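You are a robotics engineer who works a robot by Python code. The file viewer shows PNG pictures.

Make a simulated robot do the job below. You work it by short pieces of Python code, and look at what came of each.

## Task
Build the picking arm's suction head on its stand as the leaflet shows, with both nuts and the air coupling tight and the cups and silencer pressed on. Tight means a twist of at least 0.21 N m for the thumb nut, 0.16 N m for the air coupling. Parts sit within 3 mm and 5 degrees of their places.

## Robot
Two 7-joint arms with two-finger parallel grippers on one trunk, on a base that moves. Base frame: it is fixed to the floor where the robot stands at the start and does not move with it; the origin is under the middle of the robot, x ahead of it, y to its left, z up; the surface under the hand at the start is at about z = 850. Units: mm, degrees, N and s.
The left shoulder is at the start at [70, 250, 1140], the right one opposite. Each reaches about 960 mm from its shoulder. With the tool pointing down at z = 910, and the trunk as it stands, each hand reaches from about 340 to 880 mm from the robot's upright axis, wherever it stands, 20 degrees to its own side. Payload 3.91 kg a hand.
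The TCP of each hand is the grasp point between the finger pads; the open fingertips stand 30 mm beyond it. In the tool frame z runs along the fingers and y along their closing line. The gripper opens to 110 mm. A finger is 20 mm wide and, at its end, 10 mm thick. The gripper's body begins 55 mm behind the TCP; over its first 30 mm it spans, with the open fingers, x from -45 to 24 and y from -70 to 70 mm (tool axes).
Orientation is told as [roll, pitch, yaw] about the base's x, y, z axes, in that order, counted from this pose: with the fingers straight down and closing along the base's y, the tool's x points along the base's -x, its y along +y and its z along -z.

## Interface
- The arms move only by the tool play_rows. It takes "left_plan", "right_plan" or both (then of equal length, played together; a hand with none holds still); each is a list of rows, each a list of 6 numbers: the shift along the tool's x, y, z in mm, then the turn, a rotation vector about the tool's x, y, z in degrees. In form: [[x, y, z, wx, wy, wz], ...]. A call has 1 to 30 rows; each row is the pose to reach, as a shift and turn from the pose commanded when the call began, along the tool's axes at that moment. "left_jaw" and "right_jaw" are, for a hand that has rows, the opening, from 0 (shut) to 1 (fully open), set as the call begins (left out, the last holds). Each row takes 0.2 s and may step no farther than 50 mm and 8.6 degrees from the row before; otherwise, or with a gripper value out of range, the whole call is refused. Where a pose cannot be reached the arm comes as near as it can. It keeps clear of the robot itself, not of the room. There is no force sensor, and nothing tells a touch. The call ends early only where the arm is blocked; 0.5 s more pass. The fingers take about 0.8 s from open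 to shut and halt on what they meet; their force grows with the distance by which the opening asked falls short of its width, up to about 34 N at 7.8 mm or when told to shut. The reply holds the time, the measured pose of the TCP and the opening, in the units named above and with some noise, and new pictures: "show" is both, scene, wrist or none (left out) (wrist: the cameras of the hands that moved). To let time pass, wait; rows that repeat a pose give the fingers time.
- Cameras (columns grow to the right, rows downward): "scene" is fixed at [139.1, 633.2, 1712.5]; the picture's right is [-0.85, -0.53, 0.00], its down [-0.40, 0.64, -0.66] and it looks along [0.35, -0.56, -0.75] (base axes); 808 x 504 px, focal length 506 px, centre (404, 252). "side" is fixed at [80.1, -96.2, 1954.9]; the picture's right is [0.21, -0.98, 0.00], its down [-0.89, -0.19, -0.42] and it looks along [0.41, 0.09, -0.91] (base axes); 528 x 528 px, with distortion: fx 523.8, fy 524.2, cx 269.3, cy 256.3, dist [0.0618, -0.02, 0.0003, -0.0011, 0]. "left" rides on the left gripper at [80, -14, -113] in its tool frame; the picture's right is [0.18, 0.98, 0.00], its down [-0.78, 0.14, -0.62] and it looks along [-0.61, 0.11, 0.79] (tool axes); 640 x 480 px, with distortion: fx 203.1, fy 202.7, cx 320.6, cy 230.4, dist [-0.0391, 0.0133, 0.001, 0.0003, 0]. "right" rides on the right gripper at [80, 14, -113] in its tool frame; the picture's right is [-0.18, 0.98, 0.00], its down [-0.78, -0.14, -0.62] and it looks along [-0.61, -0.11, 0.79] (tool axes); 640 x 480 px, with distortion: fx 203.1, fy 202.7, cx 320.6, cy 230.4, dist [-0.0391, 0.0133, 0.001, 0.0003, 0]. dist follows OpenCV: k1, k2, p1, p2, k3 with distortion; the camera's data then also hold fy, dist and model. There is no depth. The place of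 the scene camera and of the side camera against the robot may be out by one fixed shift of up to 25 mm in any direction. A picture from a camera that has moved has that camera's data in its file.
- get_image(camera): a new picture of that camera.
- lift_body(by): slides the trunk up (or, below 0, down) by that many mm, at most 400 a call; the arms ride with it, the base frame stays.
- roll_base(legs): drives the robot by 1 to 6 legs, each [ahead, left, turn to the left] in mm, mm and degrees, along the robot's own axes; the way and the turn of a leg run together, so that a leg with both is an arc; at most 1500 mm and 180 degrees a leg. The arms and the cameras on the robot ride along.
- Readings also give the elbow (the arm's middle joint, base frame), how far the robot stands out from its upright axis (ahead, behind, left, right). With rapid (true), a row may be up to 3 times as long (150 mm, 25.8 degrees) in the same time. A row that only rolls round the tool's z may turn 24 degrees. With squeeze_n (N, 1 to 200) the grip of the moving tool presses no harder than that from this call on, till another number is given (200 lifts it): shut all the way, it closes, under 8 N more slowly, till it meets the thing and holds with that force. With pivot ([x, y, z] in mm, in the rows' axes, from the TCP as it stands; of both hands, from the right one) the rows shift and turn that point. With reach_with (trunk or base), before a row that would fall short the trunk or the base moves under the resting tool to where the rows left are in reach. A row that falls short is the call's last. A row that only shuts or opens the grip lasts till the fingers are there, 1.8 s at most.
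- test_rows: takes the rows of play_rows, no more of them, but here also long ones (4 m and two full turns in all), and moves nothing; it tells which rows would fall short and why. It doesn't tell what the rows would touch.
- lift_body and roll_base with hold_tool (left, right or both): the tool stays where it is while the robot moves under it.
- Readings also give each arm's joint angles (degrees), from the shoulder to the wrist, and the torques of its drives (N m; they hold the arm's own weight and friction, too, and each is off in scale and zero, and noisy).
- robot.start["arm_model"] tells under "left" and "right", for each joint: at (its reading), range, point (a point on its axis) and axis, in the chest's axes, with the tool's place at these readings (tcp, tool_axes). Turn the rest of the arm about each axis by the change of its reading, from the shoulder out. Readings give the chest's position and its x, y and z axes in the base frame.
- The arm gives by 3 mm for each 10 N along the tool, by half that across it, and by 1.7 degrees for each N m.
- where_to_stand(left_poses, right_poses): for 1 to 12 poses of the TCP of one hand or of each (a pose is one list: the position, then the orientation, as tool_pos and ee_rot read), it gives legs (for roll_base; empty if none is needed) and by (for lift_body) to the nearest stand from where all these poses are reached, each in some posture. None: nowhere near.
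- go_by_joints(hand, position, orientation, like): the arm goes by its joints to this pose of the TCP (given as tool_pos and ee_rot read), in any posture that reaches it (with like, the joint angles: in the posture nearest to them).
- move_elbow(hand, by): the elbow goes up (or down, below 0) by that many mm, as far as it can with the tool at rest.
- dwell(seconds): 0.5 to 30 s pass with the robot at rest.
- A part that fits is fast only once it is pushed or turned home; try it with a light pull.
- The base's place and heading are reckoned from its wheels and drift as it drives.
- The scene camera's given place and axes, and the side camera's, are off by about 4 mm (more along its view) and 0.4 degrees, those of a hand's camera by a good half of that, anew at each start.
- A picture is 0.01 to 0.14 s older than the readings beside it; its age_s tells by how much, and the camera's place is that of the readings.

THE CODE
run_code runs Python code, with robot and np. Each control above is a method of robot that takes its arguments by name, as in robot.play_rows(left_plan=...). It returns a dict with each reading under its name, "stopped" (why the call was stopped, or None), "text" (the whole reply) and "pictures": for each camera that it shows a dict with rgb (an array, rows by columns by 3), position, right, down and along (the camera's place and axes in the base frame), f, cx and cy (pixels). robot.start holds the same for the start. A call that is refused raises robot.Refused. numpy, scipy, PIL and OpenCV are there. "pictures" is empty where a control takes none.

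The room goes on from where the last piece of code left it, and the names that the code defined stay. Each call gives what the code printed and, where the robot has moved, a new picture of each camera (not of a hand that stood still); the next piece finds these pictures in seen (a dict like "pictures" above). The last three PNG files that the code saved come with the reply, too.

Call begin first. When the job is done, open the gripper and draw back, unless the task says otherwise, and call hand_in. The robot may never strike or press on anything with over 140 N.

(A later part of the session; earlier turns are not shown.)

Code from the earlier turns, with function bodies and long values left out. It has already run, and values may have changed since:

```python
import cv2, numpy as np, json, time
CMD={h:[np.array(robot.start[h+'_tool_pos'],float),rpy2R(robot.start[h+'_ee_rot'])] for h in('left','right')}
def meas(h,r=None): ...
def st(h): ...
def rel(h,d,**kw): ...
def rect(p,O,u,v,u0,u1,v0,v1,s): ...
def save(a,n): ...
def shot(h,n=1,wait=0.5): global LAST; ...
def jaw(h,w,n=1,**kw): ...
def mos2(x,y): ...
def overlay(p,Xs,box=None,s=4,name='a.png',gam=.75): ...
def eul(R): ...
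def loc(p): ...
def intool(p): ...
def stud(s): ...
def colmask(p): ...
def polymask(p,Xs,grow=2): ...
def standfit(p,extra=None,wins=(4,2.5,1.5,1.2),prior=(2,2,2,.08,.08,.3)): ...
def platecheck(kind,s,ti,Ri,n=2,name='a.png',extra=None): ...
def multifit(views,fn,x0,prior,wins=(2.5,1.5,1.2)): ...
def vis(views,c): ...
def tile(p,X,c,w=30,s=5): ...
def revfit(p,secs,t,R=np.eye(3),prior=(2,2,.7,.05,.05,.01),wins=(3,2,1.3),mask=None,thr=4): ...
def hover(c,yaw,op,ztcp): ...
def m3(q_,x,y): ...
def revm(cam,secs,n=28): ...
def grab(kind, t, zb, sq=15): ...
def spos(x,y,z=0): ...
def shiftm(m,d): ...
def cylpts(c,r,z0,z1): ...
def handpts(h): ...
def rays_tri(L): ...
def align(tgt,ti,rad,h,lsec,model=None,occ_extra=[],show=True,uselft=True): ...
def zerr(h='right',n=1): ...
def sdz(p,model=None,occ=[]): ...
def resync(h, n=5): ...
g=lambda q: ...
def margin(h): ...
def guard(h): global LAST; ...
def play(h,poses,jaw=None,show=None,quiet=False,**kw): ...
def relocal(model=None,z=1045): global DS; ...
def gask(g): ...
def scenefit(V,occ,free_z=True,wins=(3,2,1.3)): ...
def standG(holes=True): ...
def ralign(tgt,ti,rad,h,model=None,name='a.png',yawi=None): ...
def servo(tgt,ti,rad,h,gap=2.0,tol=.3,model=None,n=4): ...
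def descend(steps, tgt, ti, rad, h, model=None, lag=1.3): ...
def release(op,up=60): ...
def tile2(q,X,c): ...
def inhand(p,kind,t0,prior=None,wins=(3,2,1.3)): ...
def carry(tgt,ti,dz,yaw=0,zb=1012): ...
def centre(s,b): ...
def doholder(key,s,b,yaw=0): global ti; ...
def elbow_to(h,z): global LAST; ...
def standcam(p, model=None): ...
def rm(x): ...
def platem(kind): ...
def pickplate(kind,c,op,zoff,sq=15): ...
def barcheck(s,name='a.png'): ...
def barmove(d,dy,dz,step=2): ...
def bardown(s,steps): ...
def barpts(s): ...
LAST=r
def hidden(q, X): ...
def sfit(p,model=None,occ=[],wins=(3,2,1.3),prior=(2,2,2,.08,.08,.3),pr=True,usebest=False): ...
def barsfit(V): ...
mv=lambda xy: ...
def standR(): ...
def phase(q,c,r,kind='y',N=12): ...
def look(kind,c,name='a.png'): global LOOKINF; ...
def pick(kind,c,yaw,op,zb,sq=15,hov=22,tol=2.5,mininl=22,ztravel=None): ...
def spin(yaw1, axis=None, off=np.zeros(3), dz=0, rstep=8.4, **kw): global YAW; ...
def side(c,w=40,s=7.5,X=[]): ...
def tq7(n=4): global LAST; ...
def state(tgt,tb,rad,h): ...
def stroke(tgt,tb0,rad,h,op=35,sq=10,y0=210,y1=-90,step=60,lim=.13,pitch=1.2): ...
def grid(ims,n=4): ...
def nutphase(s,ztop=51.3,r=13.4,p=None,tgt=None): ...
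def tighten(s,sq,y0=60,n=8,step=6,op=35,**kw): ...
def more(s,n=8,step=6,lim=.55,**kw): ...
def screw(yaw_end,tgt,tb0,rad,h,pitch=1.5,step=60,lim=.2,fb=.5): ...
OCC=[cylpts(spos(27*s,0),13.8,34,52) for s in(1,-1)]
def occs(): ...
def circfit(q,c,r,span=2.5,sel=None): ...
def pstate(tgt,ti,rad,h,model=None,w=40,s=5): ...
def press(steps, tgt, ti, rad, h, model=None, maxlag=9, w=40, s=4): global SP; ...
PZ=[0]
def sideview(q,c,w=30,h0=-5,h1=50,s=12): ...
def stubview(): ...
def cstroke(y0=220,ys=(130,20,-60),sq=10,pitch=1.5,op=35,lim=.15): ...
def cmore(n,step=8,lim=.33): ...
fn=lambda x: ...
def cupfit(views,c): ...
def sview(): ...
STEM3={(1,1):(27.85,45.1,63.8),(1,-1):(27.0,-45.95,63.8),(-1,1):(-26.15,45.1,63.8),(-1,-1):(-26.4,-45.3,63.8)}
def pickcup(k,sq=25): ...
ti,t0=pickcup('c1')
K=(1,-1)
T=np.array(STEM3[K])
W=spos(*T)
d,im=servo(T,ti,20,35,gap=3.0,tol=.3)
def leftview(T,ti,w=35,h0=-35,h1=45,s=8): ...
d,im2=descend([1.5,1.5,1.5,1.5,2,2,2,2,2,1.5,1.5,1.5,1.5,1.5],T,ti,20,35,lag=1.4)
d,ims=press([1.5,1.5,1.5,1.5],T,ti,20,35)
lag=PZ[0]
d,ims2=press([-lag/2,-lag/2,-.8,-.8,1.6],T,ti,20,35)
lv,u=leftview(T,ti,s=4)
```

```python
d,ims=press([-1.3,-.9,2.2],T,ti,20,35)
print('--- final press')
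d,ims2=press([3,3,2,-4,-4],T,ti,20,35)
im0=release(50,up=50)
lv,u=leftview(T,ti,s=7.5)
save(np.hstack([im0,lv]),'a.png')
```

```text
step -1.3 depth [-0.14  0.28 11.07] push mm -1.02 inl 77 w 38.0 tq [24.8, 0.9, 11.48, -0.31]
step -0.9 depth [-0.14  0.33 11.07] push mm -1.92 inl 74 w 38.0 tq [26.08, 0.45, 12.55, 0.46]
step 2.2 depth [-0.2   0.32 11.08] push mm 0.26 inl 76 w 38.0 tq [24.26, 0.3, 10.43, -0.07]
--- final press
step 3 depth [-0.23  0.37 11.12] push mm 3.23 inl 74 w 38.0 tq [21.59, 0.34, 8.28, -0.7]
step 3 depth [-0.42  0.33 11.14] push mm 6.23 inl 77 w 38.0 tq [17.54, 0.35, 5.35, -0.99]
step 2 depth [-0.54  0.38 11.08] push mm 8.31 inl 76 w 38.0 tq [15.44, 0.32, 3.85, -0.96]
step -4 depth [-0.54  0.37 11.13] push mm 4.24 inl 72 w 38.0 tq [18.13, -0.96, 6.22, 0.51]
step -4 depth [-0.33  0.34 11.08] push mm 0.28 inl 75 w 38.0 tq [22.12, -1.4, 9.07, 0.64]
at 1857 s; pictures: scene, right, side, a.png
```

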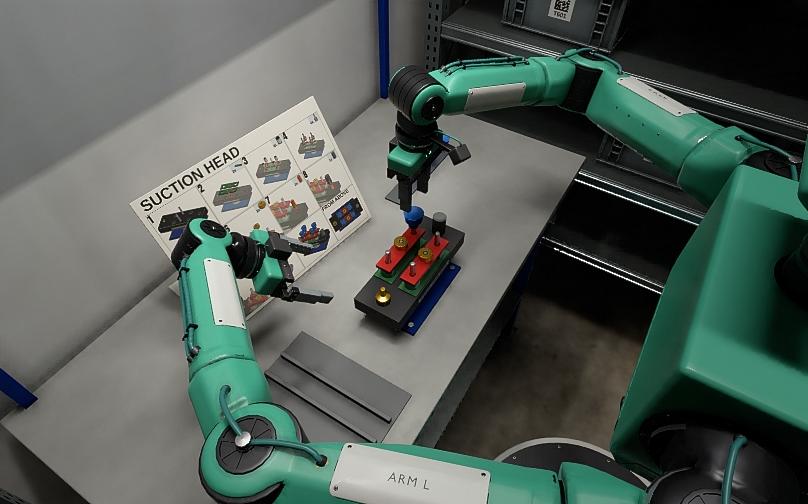

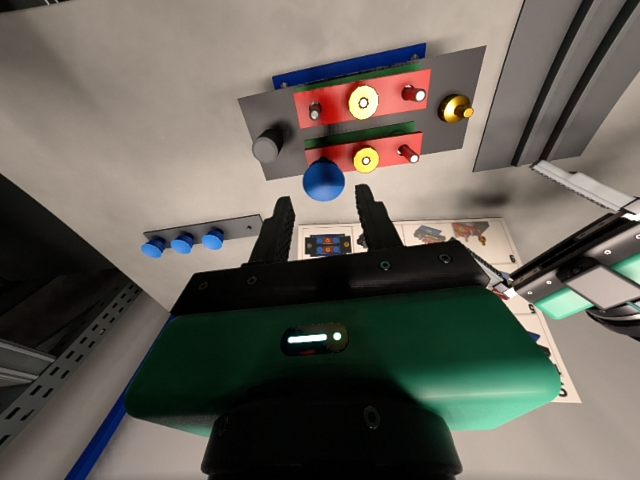

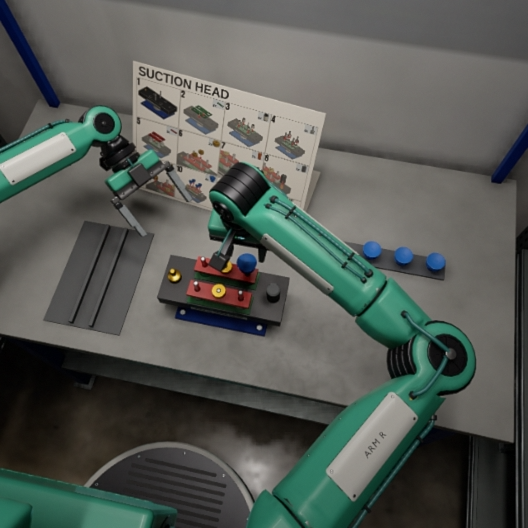

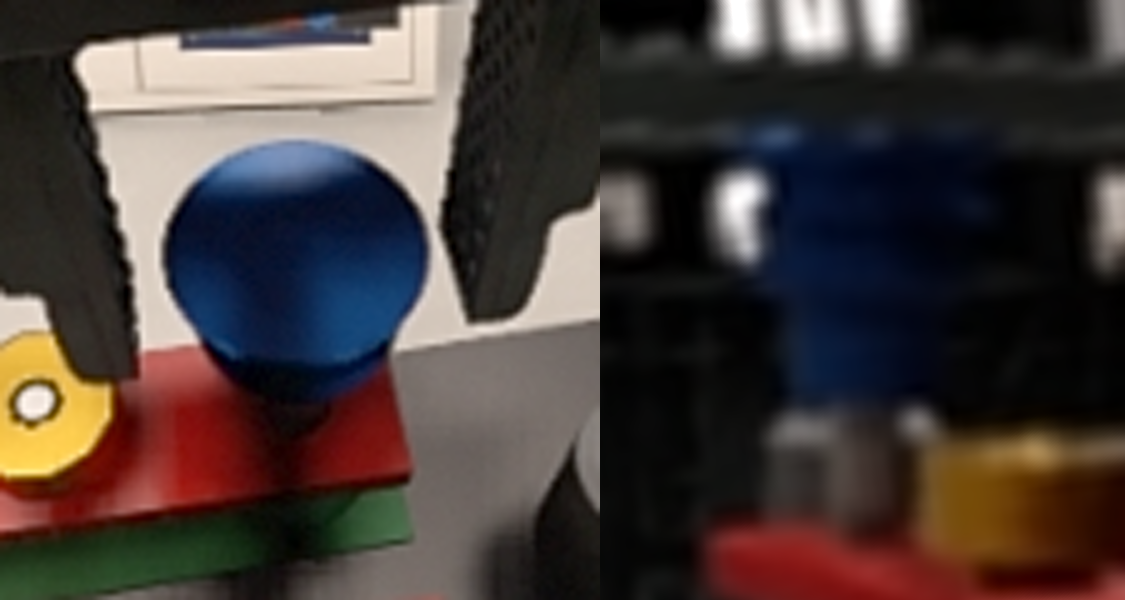

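```python
OCC.append(cylpts(spos(*T[:2]),20,50,88))
ti,t0=pickcup('c2')
K=(-1,-1);T=np.array(STEM3[K]);W=spos(*T)
carry(W,ti,8,yaw=0,zb=1040);YAW=0
d,im=servo(T,ti,20,35,gap=3.0,tol=.35)
lv,u=leftview(T,ti,s=7.5);print(u)
save(np.hstack([im,lv]),'a.png')
```

```text
look [ 625.3  -205.25  854.89] d [0.37 0.62 0.29] 28 24 [0.1  0.07 0.14] free-cmd [-0.72 -0.57 -0.69]
inl 24
  before closing [-0.14  0.74 49.54] 28 24
  before closing [-0.1  -0.27 49.31] 28 24
inhand [ 0.12  0.02 49.23] [0. 0. 0.] 26 18 [0.2  0.08 0.27] w 38.3
inhand [ 0.06  0.   49.35] [-0.  0. -0.] 27 23 [0.15 0.07 0.2 ] w 38.3
[270.1, -318.8, 1145.0] 180.3
  stand r d [ 0.17  0.9  -0.36] [-0.03  0.04 -0.27] 108 74 [0.05 0.07 0.12]
  move [ 0.34  1.05 -8.32]
  stand r d [-0.09  0.36  0.47] [-0.04  0.03 -0.28] 107 75 [0.05 0.06 0.1 ]
  move [-0.24 -0.43 -2.16]
  stand r d [-0.06 -0.09  0.27] [-0.04  0.03 -0.31] 106 76 [0.05 0.07 0.11]
  move [-0.05 -0.48 -3.2 ]
  stand r d [0.39 1.   0.08] [-0.04  0.03 -0.31] 107 73 [0.05 0.06 0.11]
  move [ 0.48  0.99 -3.19]
  stand r d [ 0.29  0.97 -0.25] [-0.05  0.03 -0.29] 105 74 [0.05 0.07 0.11]
  move [-0.06  0.18 -3.33]
[-0.84  0.55  0.  ]
at 1885 s; pictures: scene, right, side, c.png, a.png
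```

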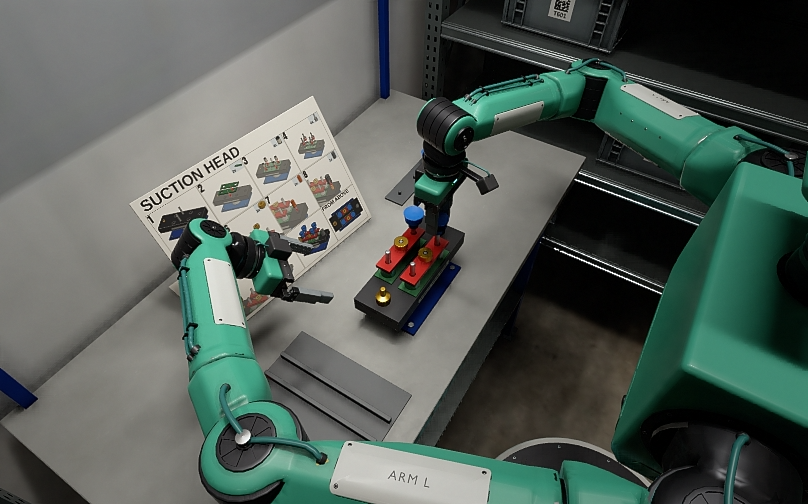

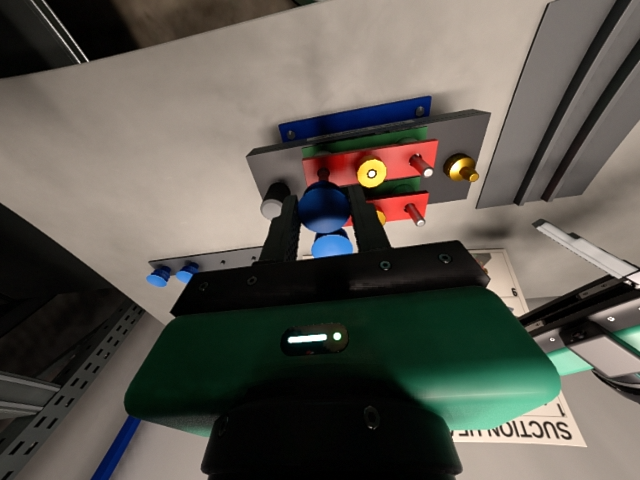

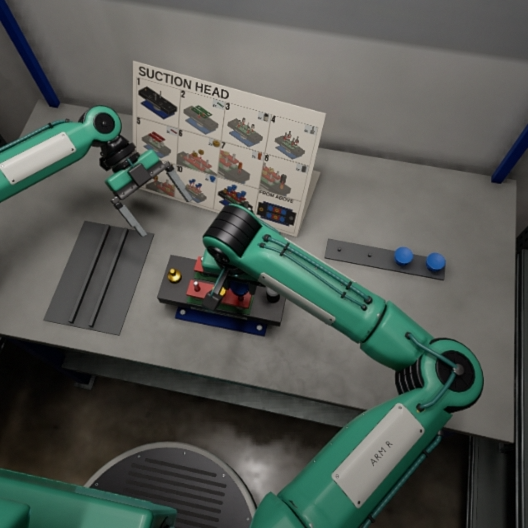

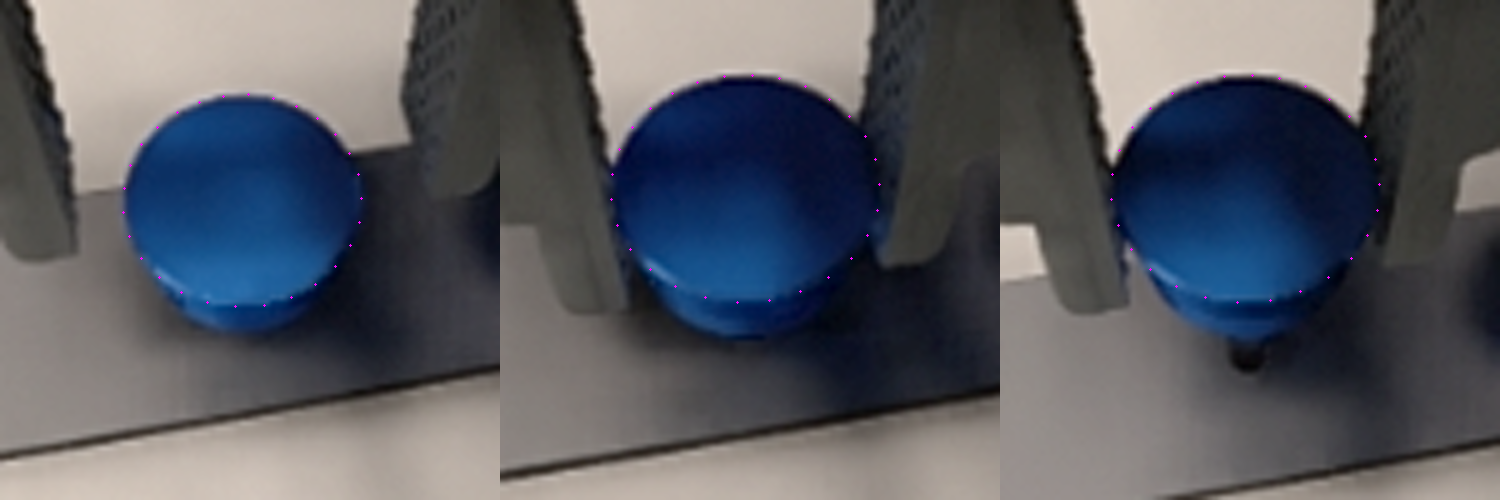

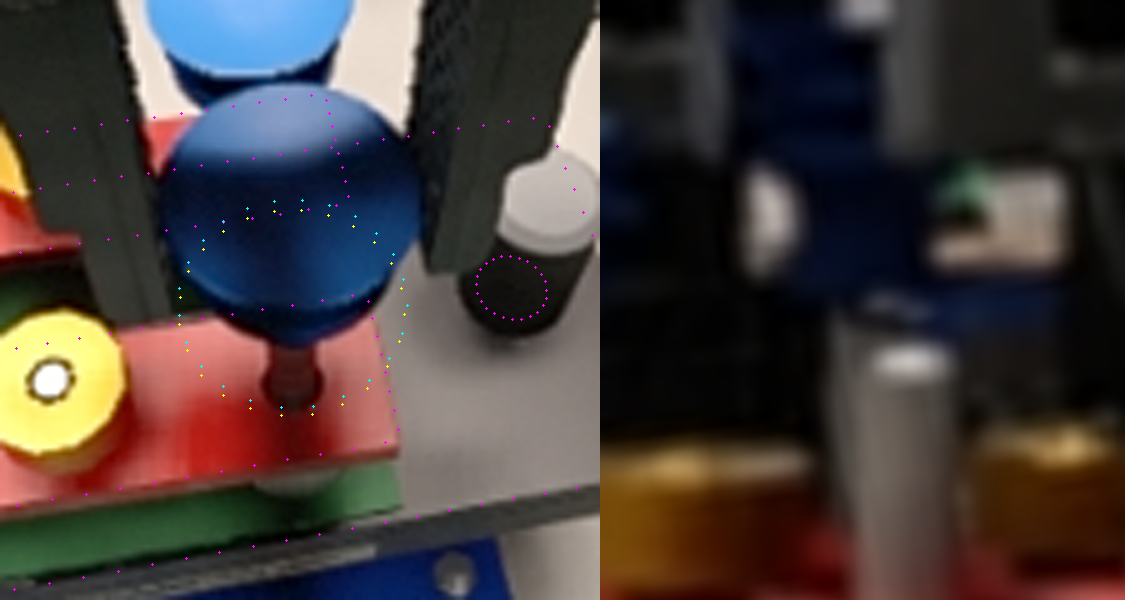

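```python
def seatcup(T,ti):
    d,im2=descend([1.5,1.5,1.5,1.5,2,2,2,2,1.5,1.5,1.5],T,ti,20,35,lag=1.4)
    assert d[2]>10,'stopped early'
    d,_=press([0],T,ti,20,35)
    rel('right',[0,0,PZ[0]-.3],quiet=True)
    jaw('right',0,squeeze_n=200,quiet=True)
    print('--- press')
    d,ims=press([2,2,2,2],T,ti,20,35);lag=PZ[0]
    print('--- unload and pull')
    d,_=press([-lag/2,-lag/2],T,ti,20,35);dn=d[2];lag=PZ[0]
    d,_=press([-lag-1,-.8],T,ti,20,35);held=abs(d[2]-dn)<.35 and PZ[0]<-1.4
    print('HELD',held)
    d,ims2=press([1.8,3,3,2,-4,-3.8],T,ti,20,35)
    return held,np.hstack([im2,leftview(T,ti,s=7.5)[0]])
held,im=seatcup(T,ti);save(im,'b.png')
if held:
    im0=release(50,up=50);lv,u=leftview(T,ti,s=7.5);save(np.hstack([im0,lv]),'a.png')
```

```text
stand r d [ 0.27  1.05 -0.2 ] [-0.05  0.03 -0.3 ] 104 72 [0.05 0.07 0.11]
  move [-0.08  0.26 -3.28]
  stand r d [0.93 0.17 0.39] [-0.04  0.03 -0.28] 105 72 [0.05 0.07 0.11]
  move [ 0.62 -0.66 -1.2 ]
     depth -1.2 lag -0.58 tq [21.42, 0.0, 9.39, 0.18, 0.53, -0.15, 0.0]
  stand r d [0.56 0.37 0.29] [-0.03  0.03 -0.31] 103 73 [0.05 0.07 0.11]
  move [ 0.21 -0.49  0.2 ]
     depth 0.2 lag -0.48 tq [22.18, -0.3, 9.95, 0.45, 0.34, -0.11, -0.03]
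  stand r d [0.47 0.39 0.3 ] [-0.01  0.04 -0.29] 108 75 [0.05 0.07 0.11]
  move [ 0.15 -0.5   1.69]
     depth 1.69 lag -0.47 tq [22.21, -0.23, 10.37, 0.32, 0.46, -0.1, 0.07]
  stand r d [ 0.7   0.25 -0.28] [-0.03  0.03 -0.3 ] 108 73 [0.05 0.06 0.11]
  move [ 0.35 -0.59  2.63]
     depth 2.63 lag 0.09 tq [21.86, -0.99, 9.8, 0.52, 0.47, -0.08, -0.02]
  stand r d [0.26 0.27 0.29] [-0.02  0.03 -0.3 ] 107 74 [0.05 0.06 0.1 ]
  move [-0.   -0.57  5.18]
     depth 5.18 lag -0.47 tq [21.37, 0.62, 10.4, -0.04, 0.26, 0.02, -0.07]
  stand r d [0.34 0.83 0.18] [-0.01  0.03 -0.32] 107 79 [0.05 0.07 0.1 ]
  move [ 0.04 -0.11  7.07]
     depth 7.07 lag -0.35 tq [21.45, 0.23, 9.55, 0.64, 0.25, -0.2, -0.01]
  stand r d [ 0.17  0.26 -0.17] [-0.03  0.03 -0.28] 106 70 [0.05 0.06 0.1 ]
  move [-0.08 -0.56  8.73]
     depth 8.73 lag -0.01 tq [20.97, 0.08, 9.99, 0.77, 0.3, 0.09, -0.03]
  stand r d [0.44 0.45 0.21] [-0.02  0.03 -0.29] 106 77 [0.05 0.06 0.1 ]
  move [ 0.12 -0.42 11.1 ]
     depth 11.1 lag -0.38 tq [22.08, -0.52, 10.0, 1.0, 0.42, -0.05, -0.05]
  stand r d [ 0.25  0.51 -0.3 ] [-0.04  0.04 -0.33] 108 75 [0.05 0.07 0.1 ]
  move [-0.05 -0.3  12.12]
     depth 12.12 lag 0.1 tq [21.05, -0.78, 9.44, 0.82, 0.18, 0.08, -0.13]
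  stand r d [ 0.71  0.4  -1.99] [-0.04  0.03 -0.3 ] 106 73 [0.05 0.07 0.1 ]
  move [ 0.3  -0.49 11.92]
     depth 11.92 lag 1.8 tq [19.51, -0.51, 7.93, 0.23, 0.24, 0.0, -0.06]
step 0 depth [ 0.37 -0.5  11.88] push mm 2.03 inl 70 w 38.3 tq [19.23, -0.38, 8.09, 0.16]
--- press
step 2 depth [ 0.63 -0.53 11.05] push mm 3.13 inl 76 w 38.0 tq [18.32, -0.57, 6.95, -0.85]
step 2 depth [ 0.46 -0.52 11.05] push mm 5.12 inl 75 w 38.0 tq [17.57, -0.27, 5.82, -0.53]
step 2 depth [ 0.46 -0.59 11.03] push mm 7.14 inl 80 w 38.0 tq [15.62, -0.26, 4.53, -0.8]
step 2 depth [ 0.34 -0.58 11.06] push mm 9.11 inl 80 w 38.0 tq [13.53, -0.63, 2.13, -1.18]
--- unload and pull
step -4.553696876637844 depth [ 0.33 -0.54 11.06] push mm 4.56 inl 78 w 38.0 tq [17.01, -0.51, 5.84, -0.26]
step -4.553696876637844 depth [ 0.35 -0.56 11.06] push mm 0.01 inl 76 w 38.0 tq [22.41, -0.46, 10.3, -0.33]
step -1.0149233511132252 depth [ 0.37 -0.58 11.04] push mm -0.98 inl 82 w 38.0 tq [23.0, -0.33, 11.83, 0.04]
step -0.8 depth [ 0.39 -0.56 11.03] push mm -1.76 inl 82 w 38.0 tq [23.46, -1.11, 11.01, -0.31]
HELD True
step 1.8 depth [ 0.33 -0.57 11.09] push mm -0.03 inl 85 w 38.0 tq [23.34, 0.09, 10.9, -0.44]
step 3 depth [ 0.3  -0.61 11.06] push mm 3.01 inl 81 w 38.0 tq [19.19, -0.69, 7.35, -0.45]
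step 3 depth [ 0.14 -0.57 11.11] push mm 5.95 inl 87 w 38.0 tq [16.26, -0.92, 4.79, -0.29]
step 2 depth [ 0.04 -0.63 11.16] push mm 7.88 inl 87 w 38.0 tq [14.27, -1.06, 2.84, -0.41]
step -4 depth [-0.01 -0.59 11.19] push mm 3.87 inl 88 w 38.0 tq [17.45, 0.15, 6.33, -0.45]
step -3.8 depth [ 0.15 -0.63 11.13] push mm 0.12 inl 83 w 38.0 tq [20.34, -0.64, 8.5, 0.21]
at 1920 s; pictures: scene, right, side, b.png, a.png
```

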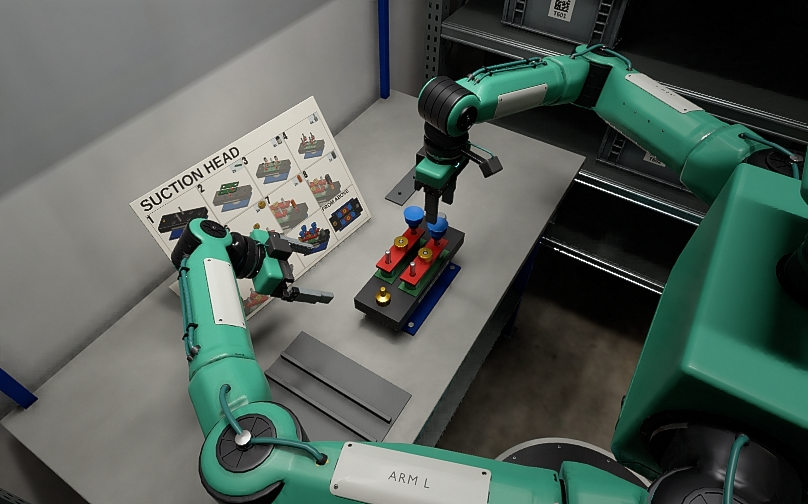

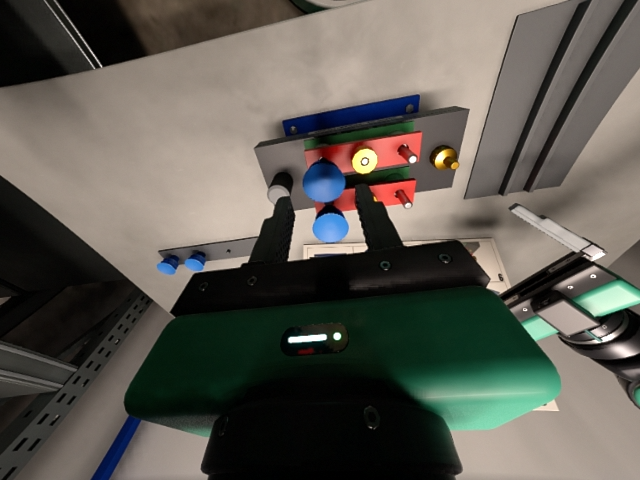

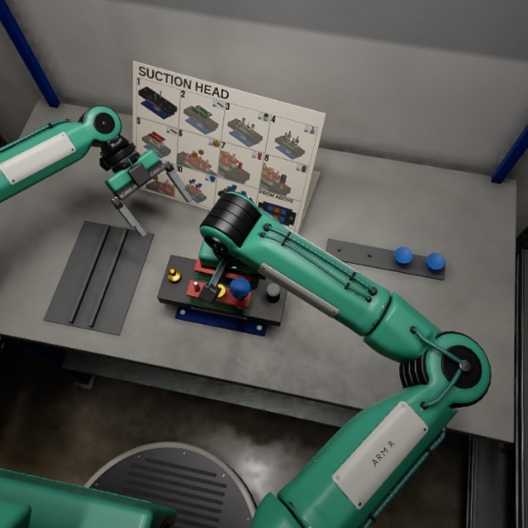

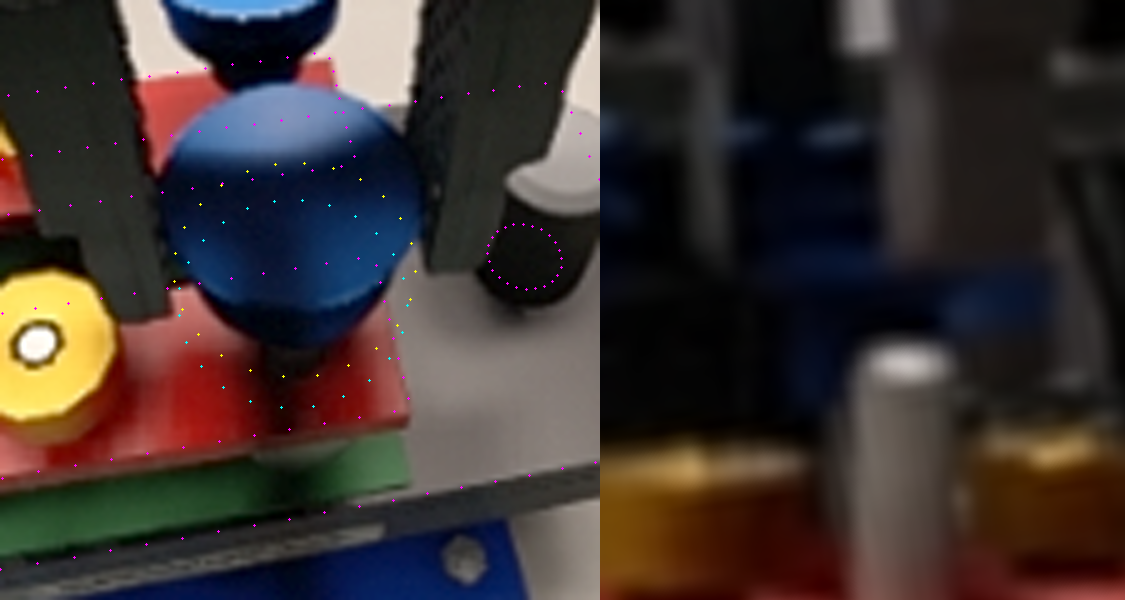

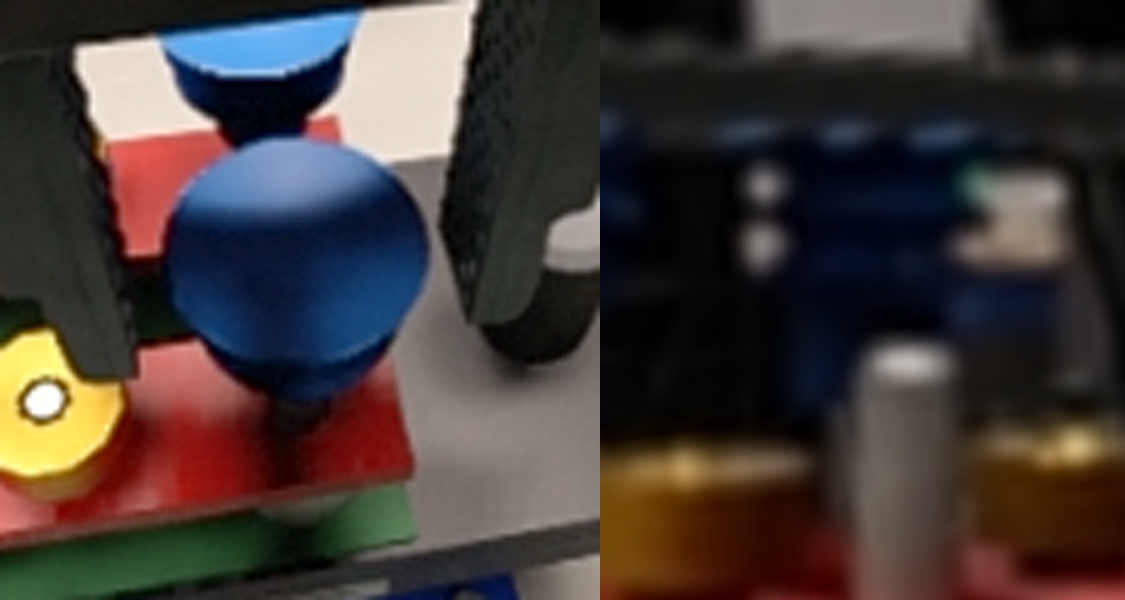

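```python
OCC.append(cylpts(spos(*T[:2]),20,50,88))
ti,t0=pickcup('c3')
K=(1,1);T=np.array(STEM3[K]);W=spos(*T)
carry(W,ti,8,yaw=0,zb=1045);YAW=0
d,im=servo(T,ti,20,35,gap=3.0,tol=.35)
lv,u=leftview(T,ti,s=7.5);print(u)
save(np.hstack([im,lv]),'a.png')
```

```text
look [ 623.82 -275.01  853.71] d [-0.57  0.06 -0.89] 28 22 [0.1  0.07 0.14] free-cmd [ 0.51 -0.07  1.61]
inl 22
  before closing [-0.73  0.36 49.85] 28 22
  before closing [-0.61  0.43 49.8 ] 28 23
  before closing [-0.59  0.39 49.75] 28 23
inhand [ 1.32 -0.01 49.14] [0. 0. 0.] 24 18 [0.18 0.09 0.27] w 38.4
inhand [ 1.08 -0.01 49.41] [ 0.    0.01 -0.  ] 24 17 [0.16 0.1  0.22] w 38.4
[257.1, -329.9, 1154.6] 165.3
  stand r d [-0.17  0.39  0.29] [ 0.02  0.03 -0.31] 117 75 [0.03 0.05 0.12]
  move [-0.01  0.46 -7.71]
  stand r d [-0.25  0.56  0.29] [ 0.05  0.02 -0.31] 118 82 [0.03 0.05 0.12]
  move [-0.06  0.21 -2.97]
[-0.83  0.56  0.  ]
at 1948 s; pictures: scene, right, side, c.png, a.png
```

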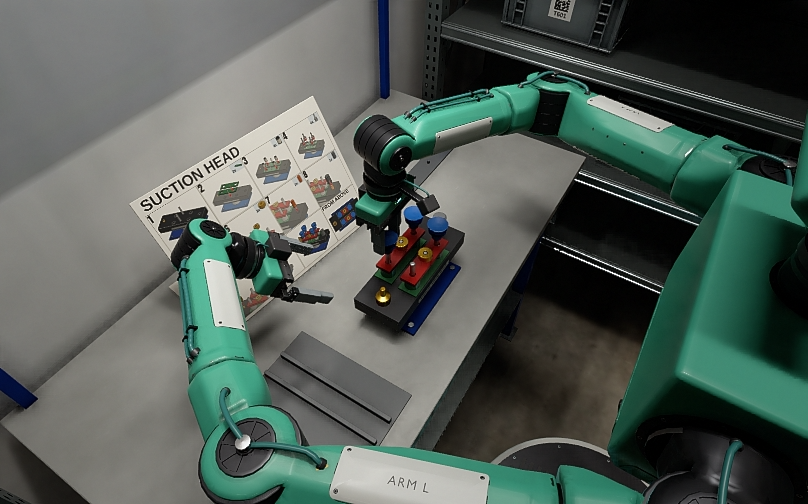

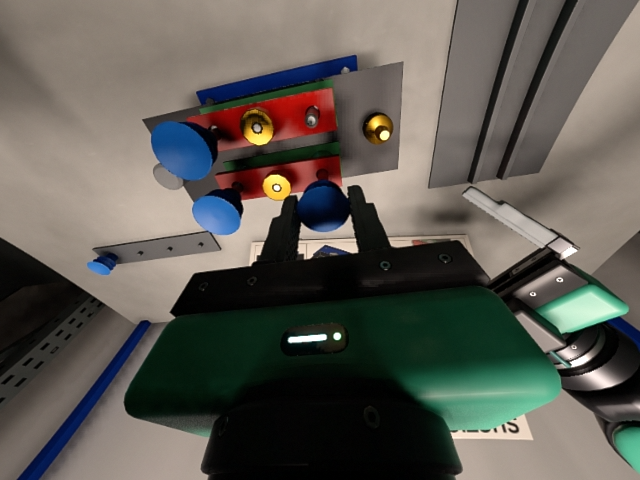

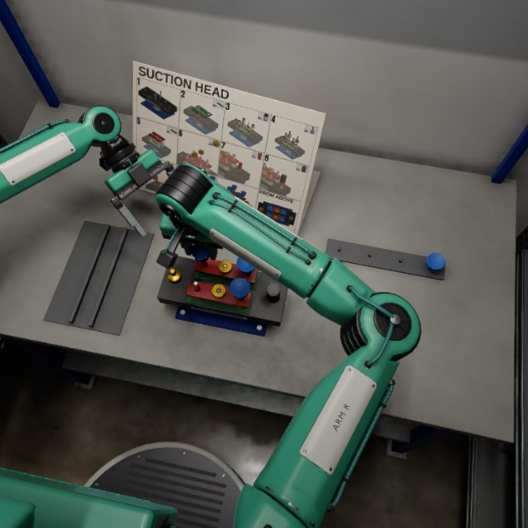

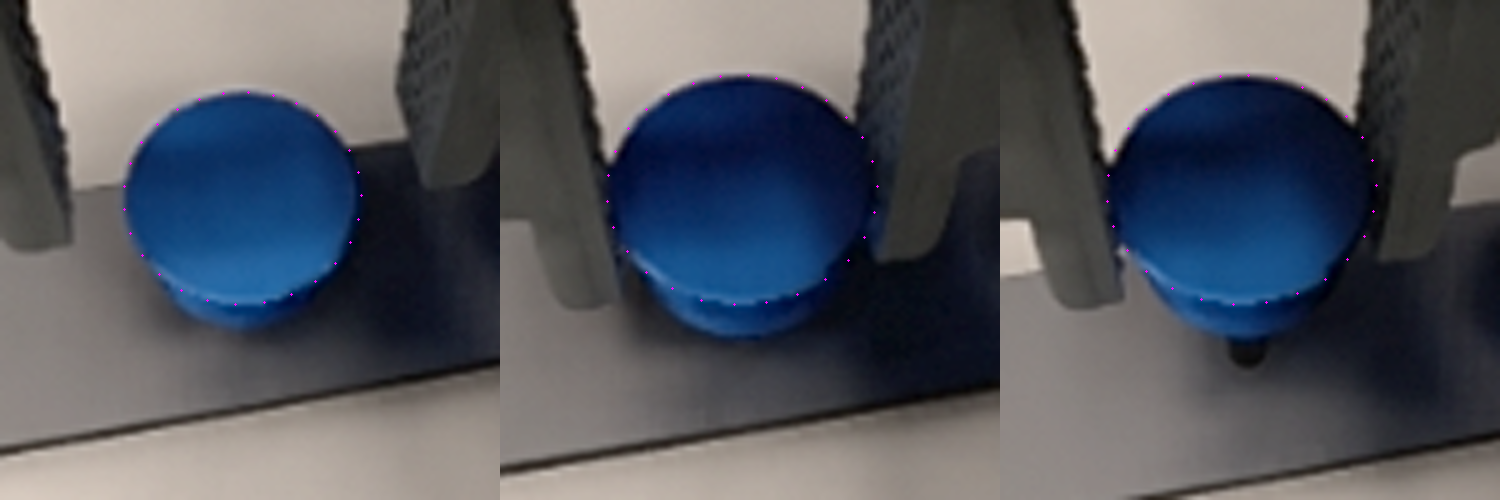

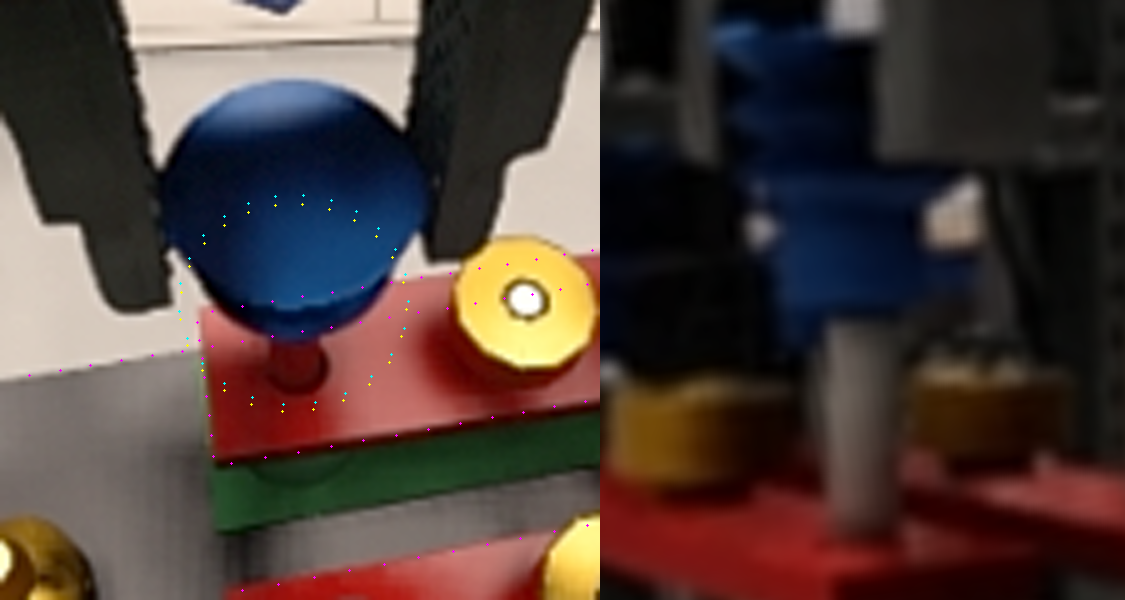

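```python
rel('right',[-1.9,0.1,0],quiet=True)
d,im=ralign(T,ti,20,35,name=None)
lv,u=leftview(T,ti,w=25,h0=-20,h1=45,s=14)
lv2=np.clip((lv/255.)**.6*255,0,255).astype('u1')
save(lv2,'a.png')
```

```text
stand r d [0.31 0.43 0.09] [ 0.04  0.   -0.36] 115 74 [0.04 0.05 0.13]
  move [ 2.38 -0.04 -3.18]
at 1949 s; pictures: scene, side, a.png
```

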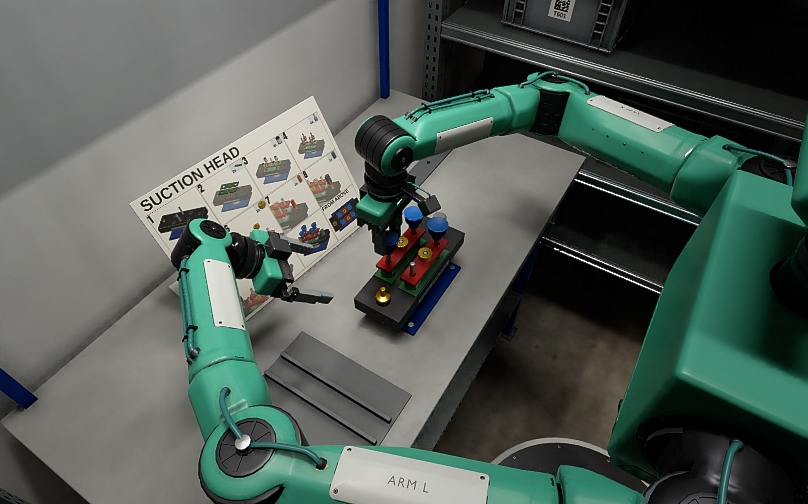

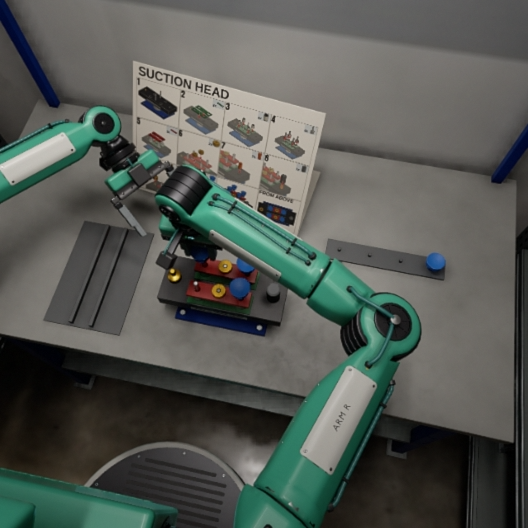

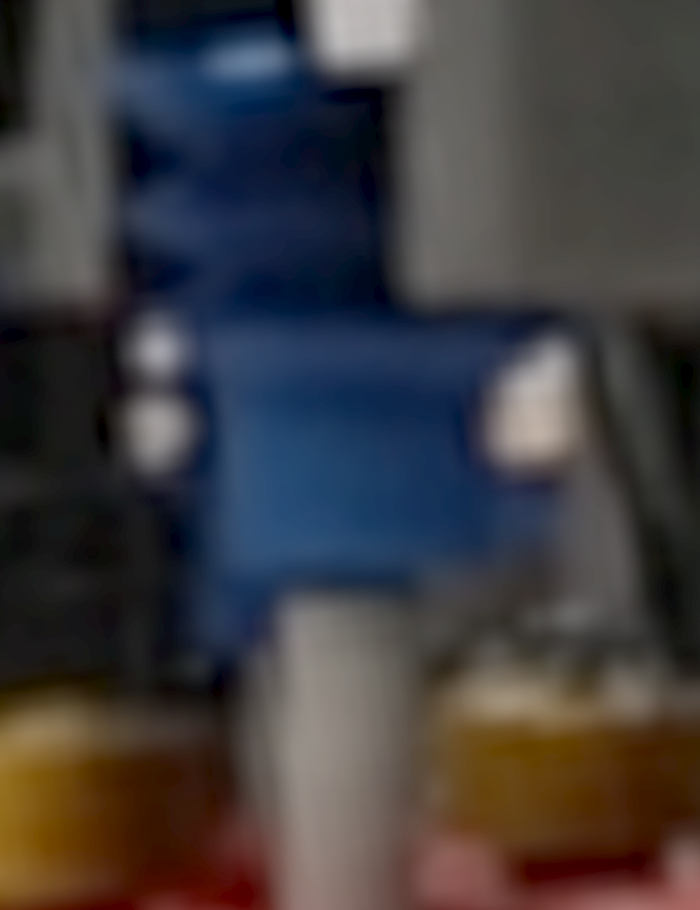

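```python
rel('right',[.3,0,0],quiet=True)
d,im2=descend([1.5,1.5,1.5,1.5,1.5,1.5],T,ti,20,35,lag=1.4)
assert d[2]>4.5
rel('right',[.7,0,-1.5],step=.7,quiet=True);d,_=ralign(T,ti,20,35,name=None)
rel('right',[.7,0,-1.5],step=.7,quiet=True);d,_=ralign(T,ti,20,35,name=None)
print(meas('right')[0]-CMD['right'][0],LAST['right_joint torques'])
rel('right',[d[0]*.8,d[1]*.5,-1],step=.7,quiet=True);d,im=ralign(T,ti,20,35,name=None)
print(meas('right')[0]-CMD['right'][0],LAST['right_joint torques'])
lv,u=leftview(T,ti,w=25,h0=-20,h1=40,s=10)
lv2=np.clip((lv/255.)**.6*255,0,255).astype('u1')
save(np.hstack([im,lv2]),'a.png')
```

```text
stand r d [0.61 0.44 0.08] [ 0.03  0.01 -0.36] 115 72 [0.04 0.05 0.12]
  move [ 2.39 -0.02 -3.19]
  stand r d [ 0.32  0.83 -0.46] [ 0.04  0.   -0.38] 116 76 [0.04 0.05 0.12]
  move [ 2.1   0.33 -2.21]
     depth -2.21 lag 0.53 tq [25.15, -1.49, 10.79, 0.64, 0.45, -0.05, -0.02]
  stand r d [-0.03  0.54 -0.6 ] [ 0.02  0.   -0.36] 117 70 [0.04 0.05 0.12]
  move [ 1.71  0.01 -0.87]
     depth -0.87 lag 0.69 tq [23.93, -0.27, 9.54, 0.26, 0.42, -0.28, -0.06]
  stand r d [0.18 0.36 0.15] [ 0.02  0.01 -0.36] 113 74 [0.04 0.05 0.13]
  move [ 1.92 -0.17  1.37]
     depth 1.37 lag -0.05 tq [24.32, -0.7, 9.64, 0.45, 0.53, -0.54, -0.05]
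  stand r d [ 0.02  0.52 -0.69] [ 0.03  0.02 -0.34] 115 78 [0.04 0.05 0.13]
  move [ 1.82 -0.02  2.03]
     depth 2.03 lag 0.78 tq [24.15, -0.76, 9.68, 0.67, 0.29, -0.33, -0.02]
  stand r d [ 0.42  0.35 -0.26] [ 0.02  0.03 -0.35] 114 77 [0.04 0.05 0.13]
  move [ 2.22 -0.1   3.95]
     depth 3.95 lag 0.36 tq [24.23, -1.15, 10.37, 0.71, 0.35, -0.22, -0.07]
  stand r d [ 0.52 -0.08 -0.39] [ 0.05  0.01 -0.33] 111 71 [0.04 0.05 0.14]
  move [ 2.26 -0.57  5.35]
     depth 5.35 lag 0.46 tq [25.23, -1.18, 10.7, 0.34, 0.47, -0.13, 0.03]
  stand r d [ 0.6   0.23 -0.14] [ 0.03  0.   -0.34] 112 77 [0.04 0.05 0.13]
  move [ 1.68 -0.26  7.1 ]
  stand r d [ 1.07  0.24 -0.2 ] [ 0.03  0.03 -0.32] 110 70 [0.03 0.05 0.13]
  move [ 1.48 -0.27  8.53]
[-0.22 -0.76  0.93] [24.61, -0.75, 9.99, 0.74, 0.18, -0.18, 0.07]
  stand r d [1.31 0.06 0.45] [ 0.06  0.03 -0.3 ] 108 71 [0.03 0.05 0.13]
  move [ 0.52 -0.31 10.19]
[-0.7  -0.02 -0.07] [25.06, -0.53, 10.48, 0.7, 0.21, -0.23, -0.06]
at 1961 s; pictures: scene, right, side, a.png
```

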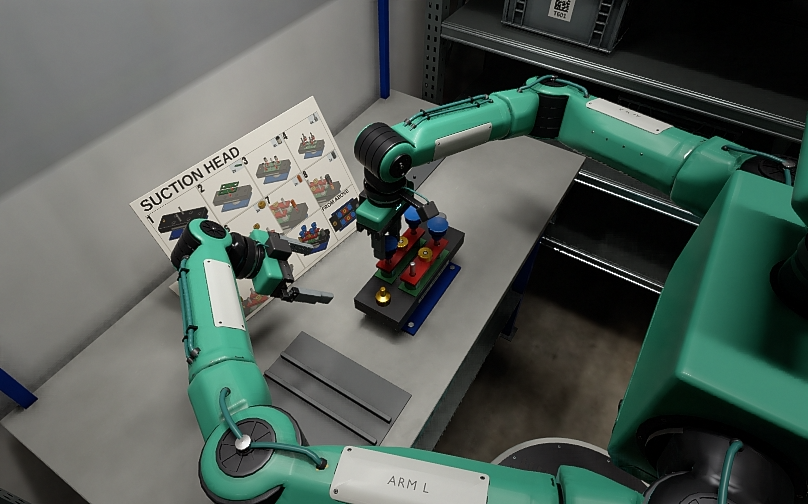

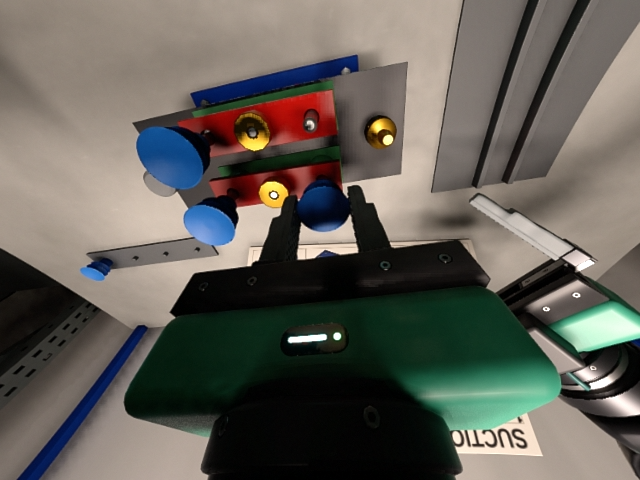

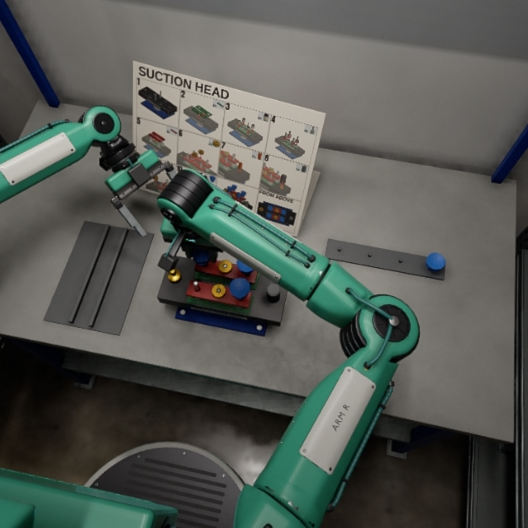

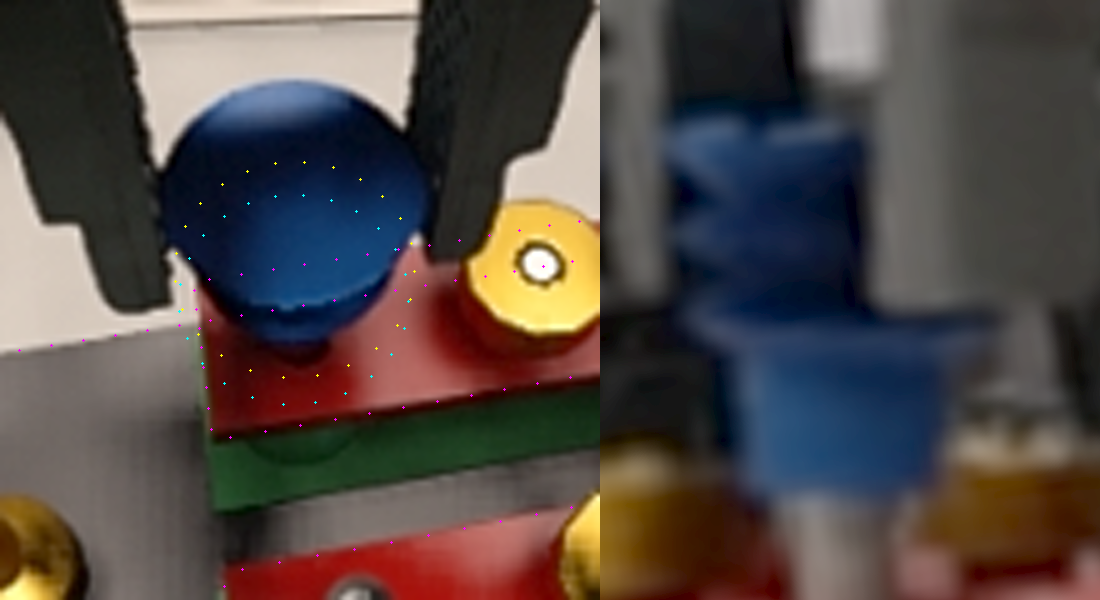

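```python
def seatcup(T,ti,steps=(1.5,1.5,1.5,1.5,2,2,2,2,1.5,1.5,1.5)):
    d,im2=descend(list(steps),T,ti,20,35,lag=1.4)
    assert d[2]>10,'stopped early'
    d,_=press([0],T,ti,20,35)
    rel('right',[0,0,PZ[0]-.3],quiet=True)
    jaw('right',0,squeeze_n=200,quiet=True)
    print('--- press')
    d,ims=press([2,2,2,2],T,ti,20,35);lag=PZ[0]
    print('--- unload and pull')
    d,_=press([-lag/2,-lag/2],T,ti,20,35);dn=d[2];lag=PZ[0]
    d,_=press([-lag-1,-.9],T,ti,20,35);held=abs(d[2]-dn)<.35 and PZ[0]<-1.4
    print('HELD',held)
    d,ims2=press([1.9,3,3,2,-4,-3.8],T,ti,20,35)
    return held,np.hstack([im2,leftview(T,ti,s=7.5)[0]])
rel('right',[.2,-.1,0],quiet=True)
held,im=seatcup(T,ti,(1,1,1,1));save(im,'b.png')
if held:
    im0=release(50,up=50);lv,u=leftview(T,ti,s=7.5);save(np.hstack([im0,lv]),'a.png')
```

```text
stand r d [1.55 0.02 0.29] [ 0.04  0.02 -0.34] 109 67 [0.03 0.05 0.12]
  move [ 0.56 -0.26 10.02]
  stand r d [ 1.56  0.04 -0.1 ] [ 0.04  0.02 -0.31] 110 67 [0.04 0.05 0.13]
  move [ 0.57 -0.23 10.63]
     depth 10.63 lag 0.4 tq [25.28, -0.28, 9.57, -0.02, 0.14, -0.27, 0.01]
  stand r d [ 1.72 -0.16 -1.43] [-0.01  0.03 -0.35] 109 68 [0.03 0.05 0.13]
  move [ 0.69 -0.54 10.25]
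     depth 10.25 lag 1.77 tq [22.9, -1.14, 8.64, 0.11, 0.11, -0.28, -0.07]
step 0 depth [ 0.61 -0.59  9.96] push mm 1.74 inl 66 w 38.4 tq [23.01, -0.42, 8.98, -0.77]
--- press
step 2 depth [ 0.45 -0.59  9.91] push mm 2.35 inl 71 w 38.0 tq [22.64, -0.21, 7.49, -1.37]
step 2 depth [ 0.35 -0.53  9.77] push mm 4.47 inl 76 w 38.0 tq [21.6, -0.25, 7.19, -0.88]
step 2 depth [-0.03 -0.54  9.89] push mm 6.37 inl 60 w 38.0 tq [17.71, -0.05, 4.26, -1.19]
step 2 depth [-0.07 -0.56  9.89] push mm 8.36 inl 68 w 38.0 tq [16.39, -0.58, 2.28, -0.74]
--- unload and pull
step -4.182163165647694 depth [-0.13 -0.52  9.97] push mm 4.11 inl 69 w 38.0 tq [20.03, 0.6, 6.07, -0.4]
step -4.182163165647694 depth [-0.05 -0.48  9.86] push mm 0.03 inl 73 w 38.0 tq [23.71, -0.05, 9.23, -0.48]
step -1.0283016148814568 depth [ 0.13 -0.5   9.77] push mm -0.9 inl 75 w 38.0 tq [27.07, -0.84, 11.6, 0.5]
step -0.9 depth [-0.15 -0.42  9.93] push mm -1.96 inl 66 w 38.0 tq [28.11, 0.06, 12.49, -0.61]
HELD True
step 1.9 depth [-0.17 -0.39  9.85] push mm 0.02 inl 72 w 38.0 tq [25.75, -0.65, 10.71, -0.07]
step 3 depth [-0.25 -0.43  9.87] push mm 3.02 inl 66 w 38.0 tq [22.73, -0.64, 7.16, 0.04]
step 3 depth [-0.31 -0.44  9.96] push mm 5.94 inl 68 w 38.0 tq [19.42, -0.56, 5.47, -0.07]
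step 2 depth [-0.28 -0.47  9.85] push mm 8.01 inl 71 w 38.0 tq [17.39, -0.83, 3.29, -0.26]
step -4 depth [-0.43 -0.46 10.06] push mm 3.8 inl 68 w 38.0 tq [21.21, -0.49, 7.41, -0.4]
step -3.8 depth [-0.27 -0.39  9.88] push mm 0.19 inl 72 w 38.0 tq [24.22, -0.28, 9.11, 0.08]
at 1987 s; pictures: scene, right, side, b.png, a.png
```

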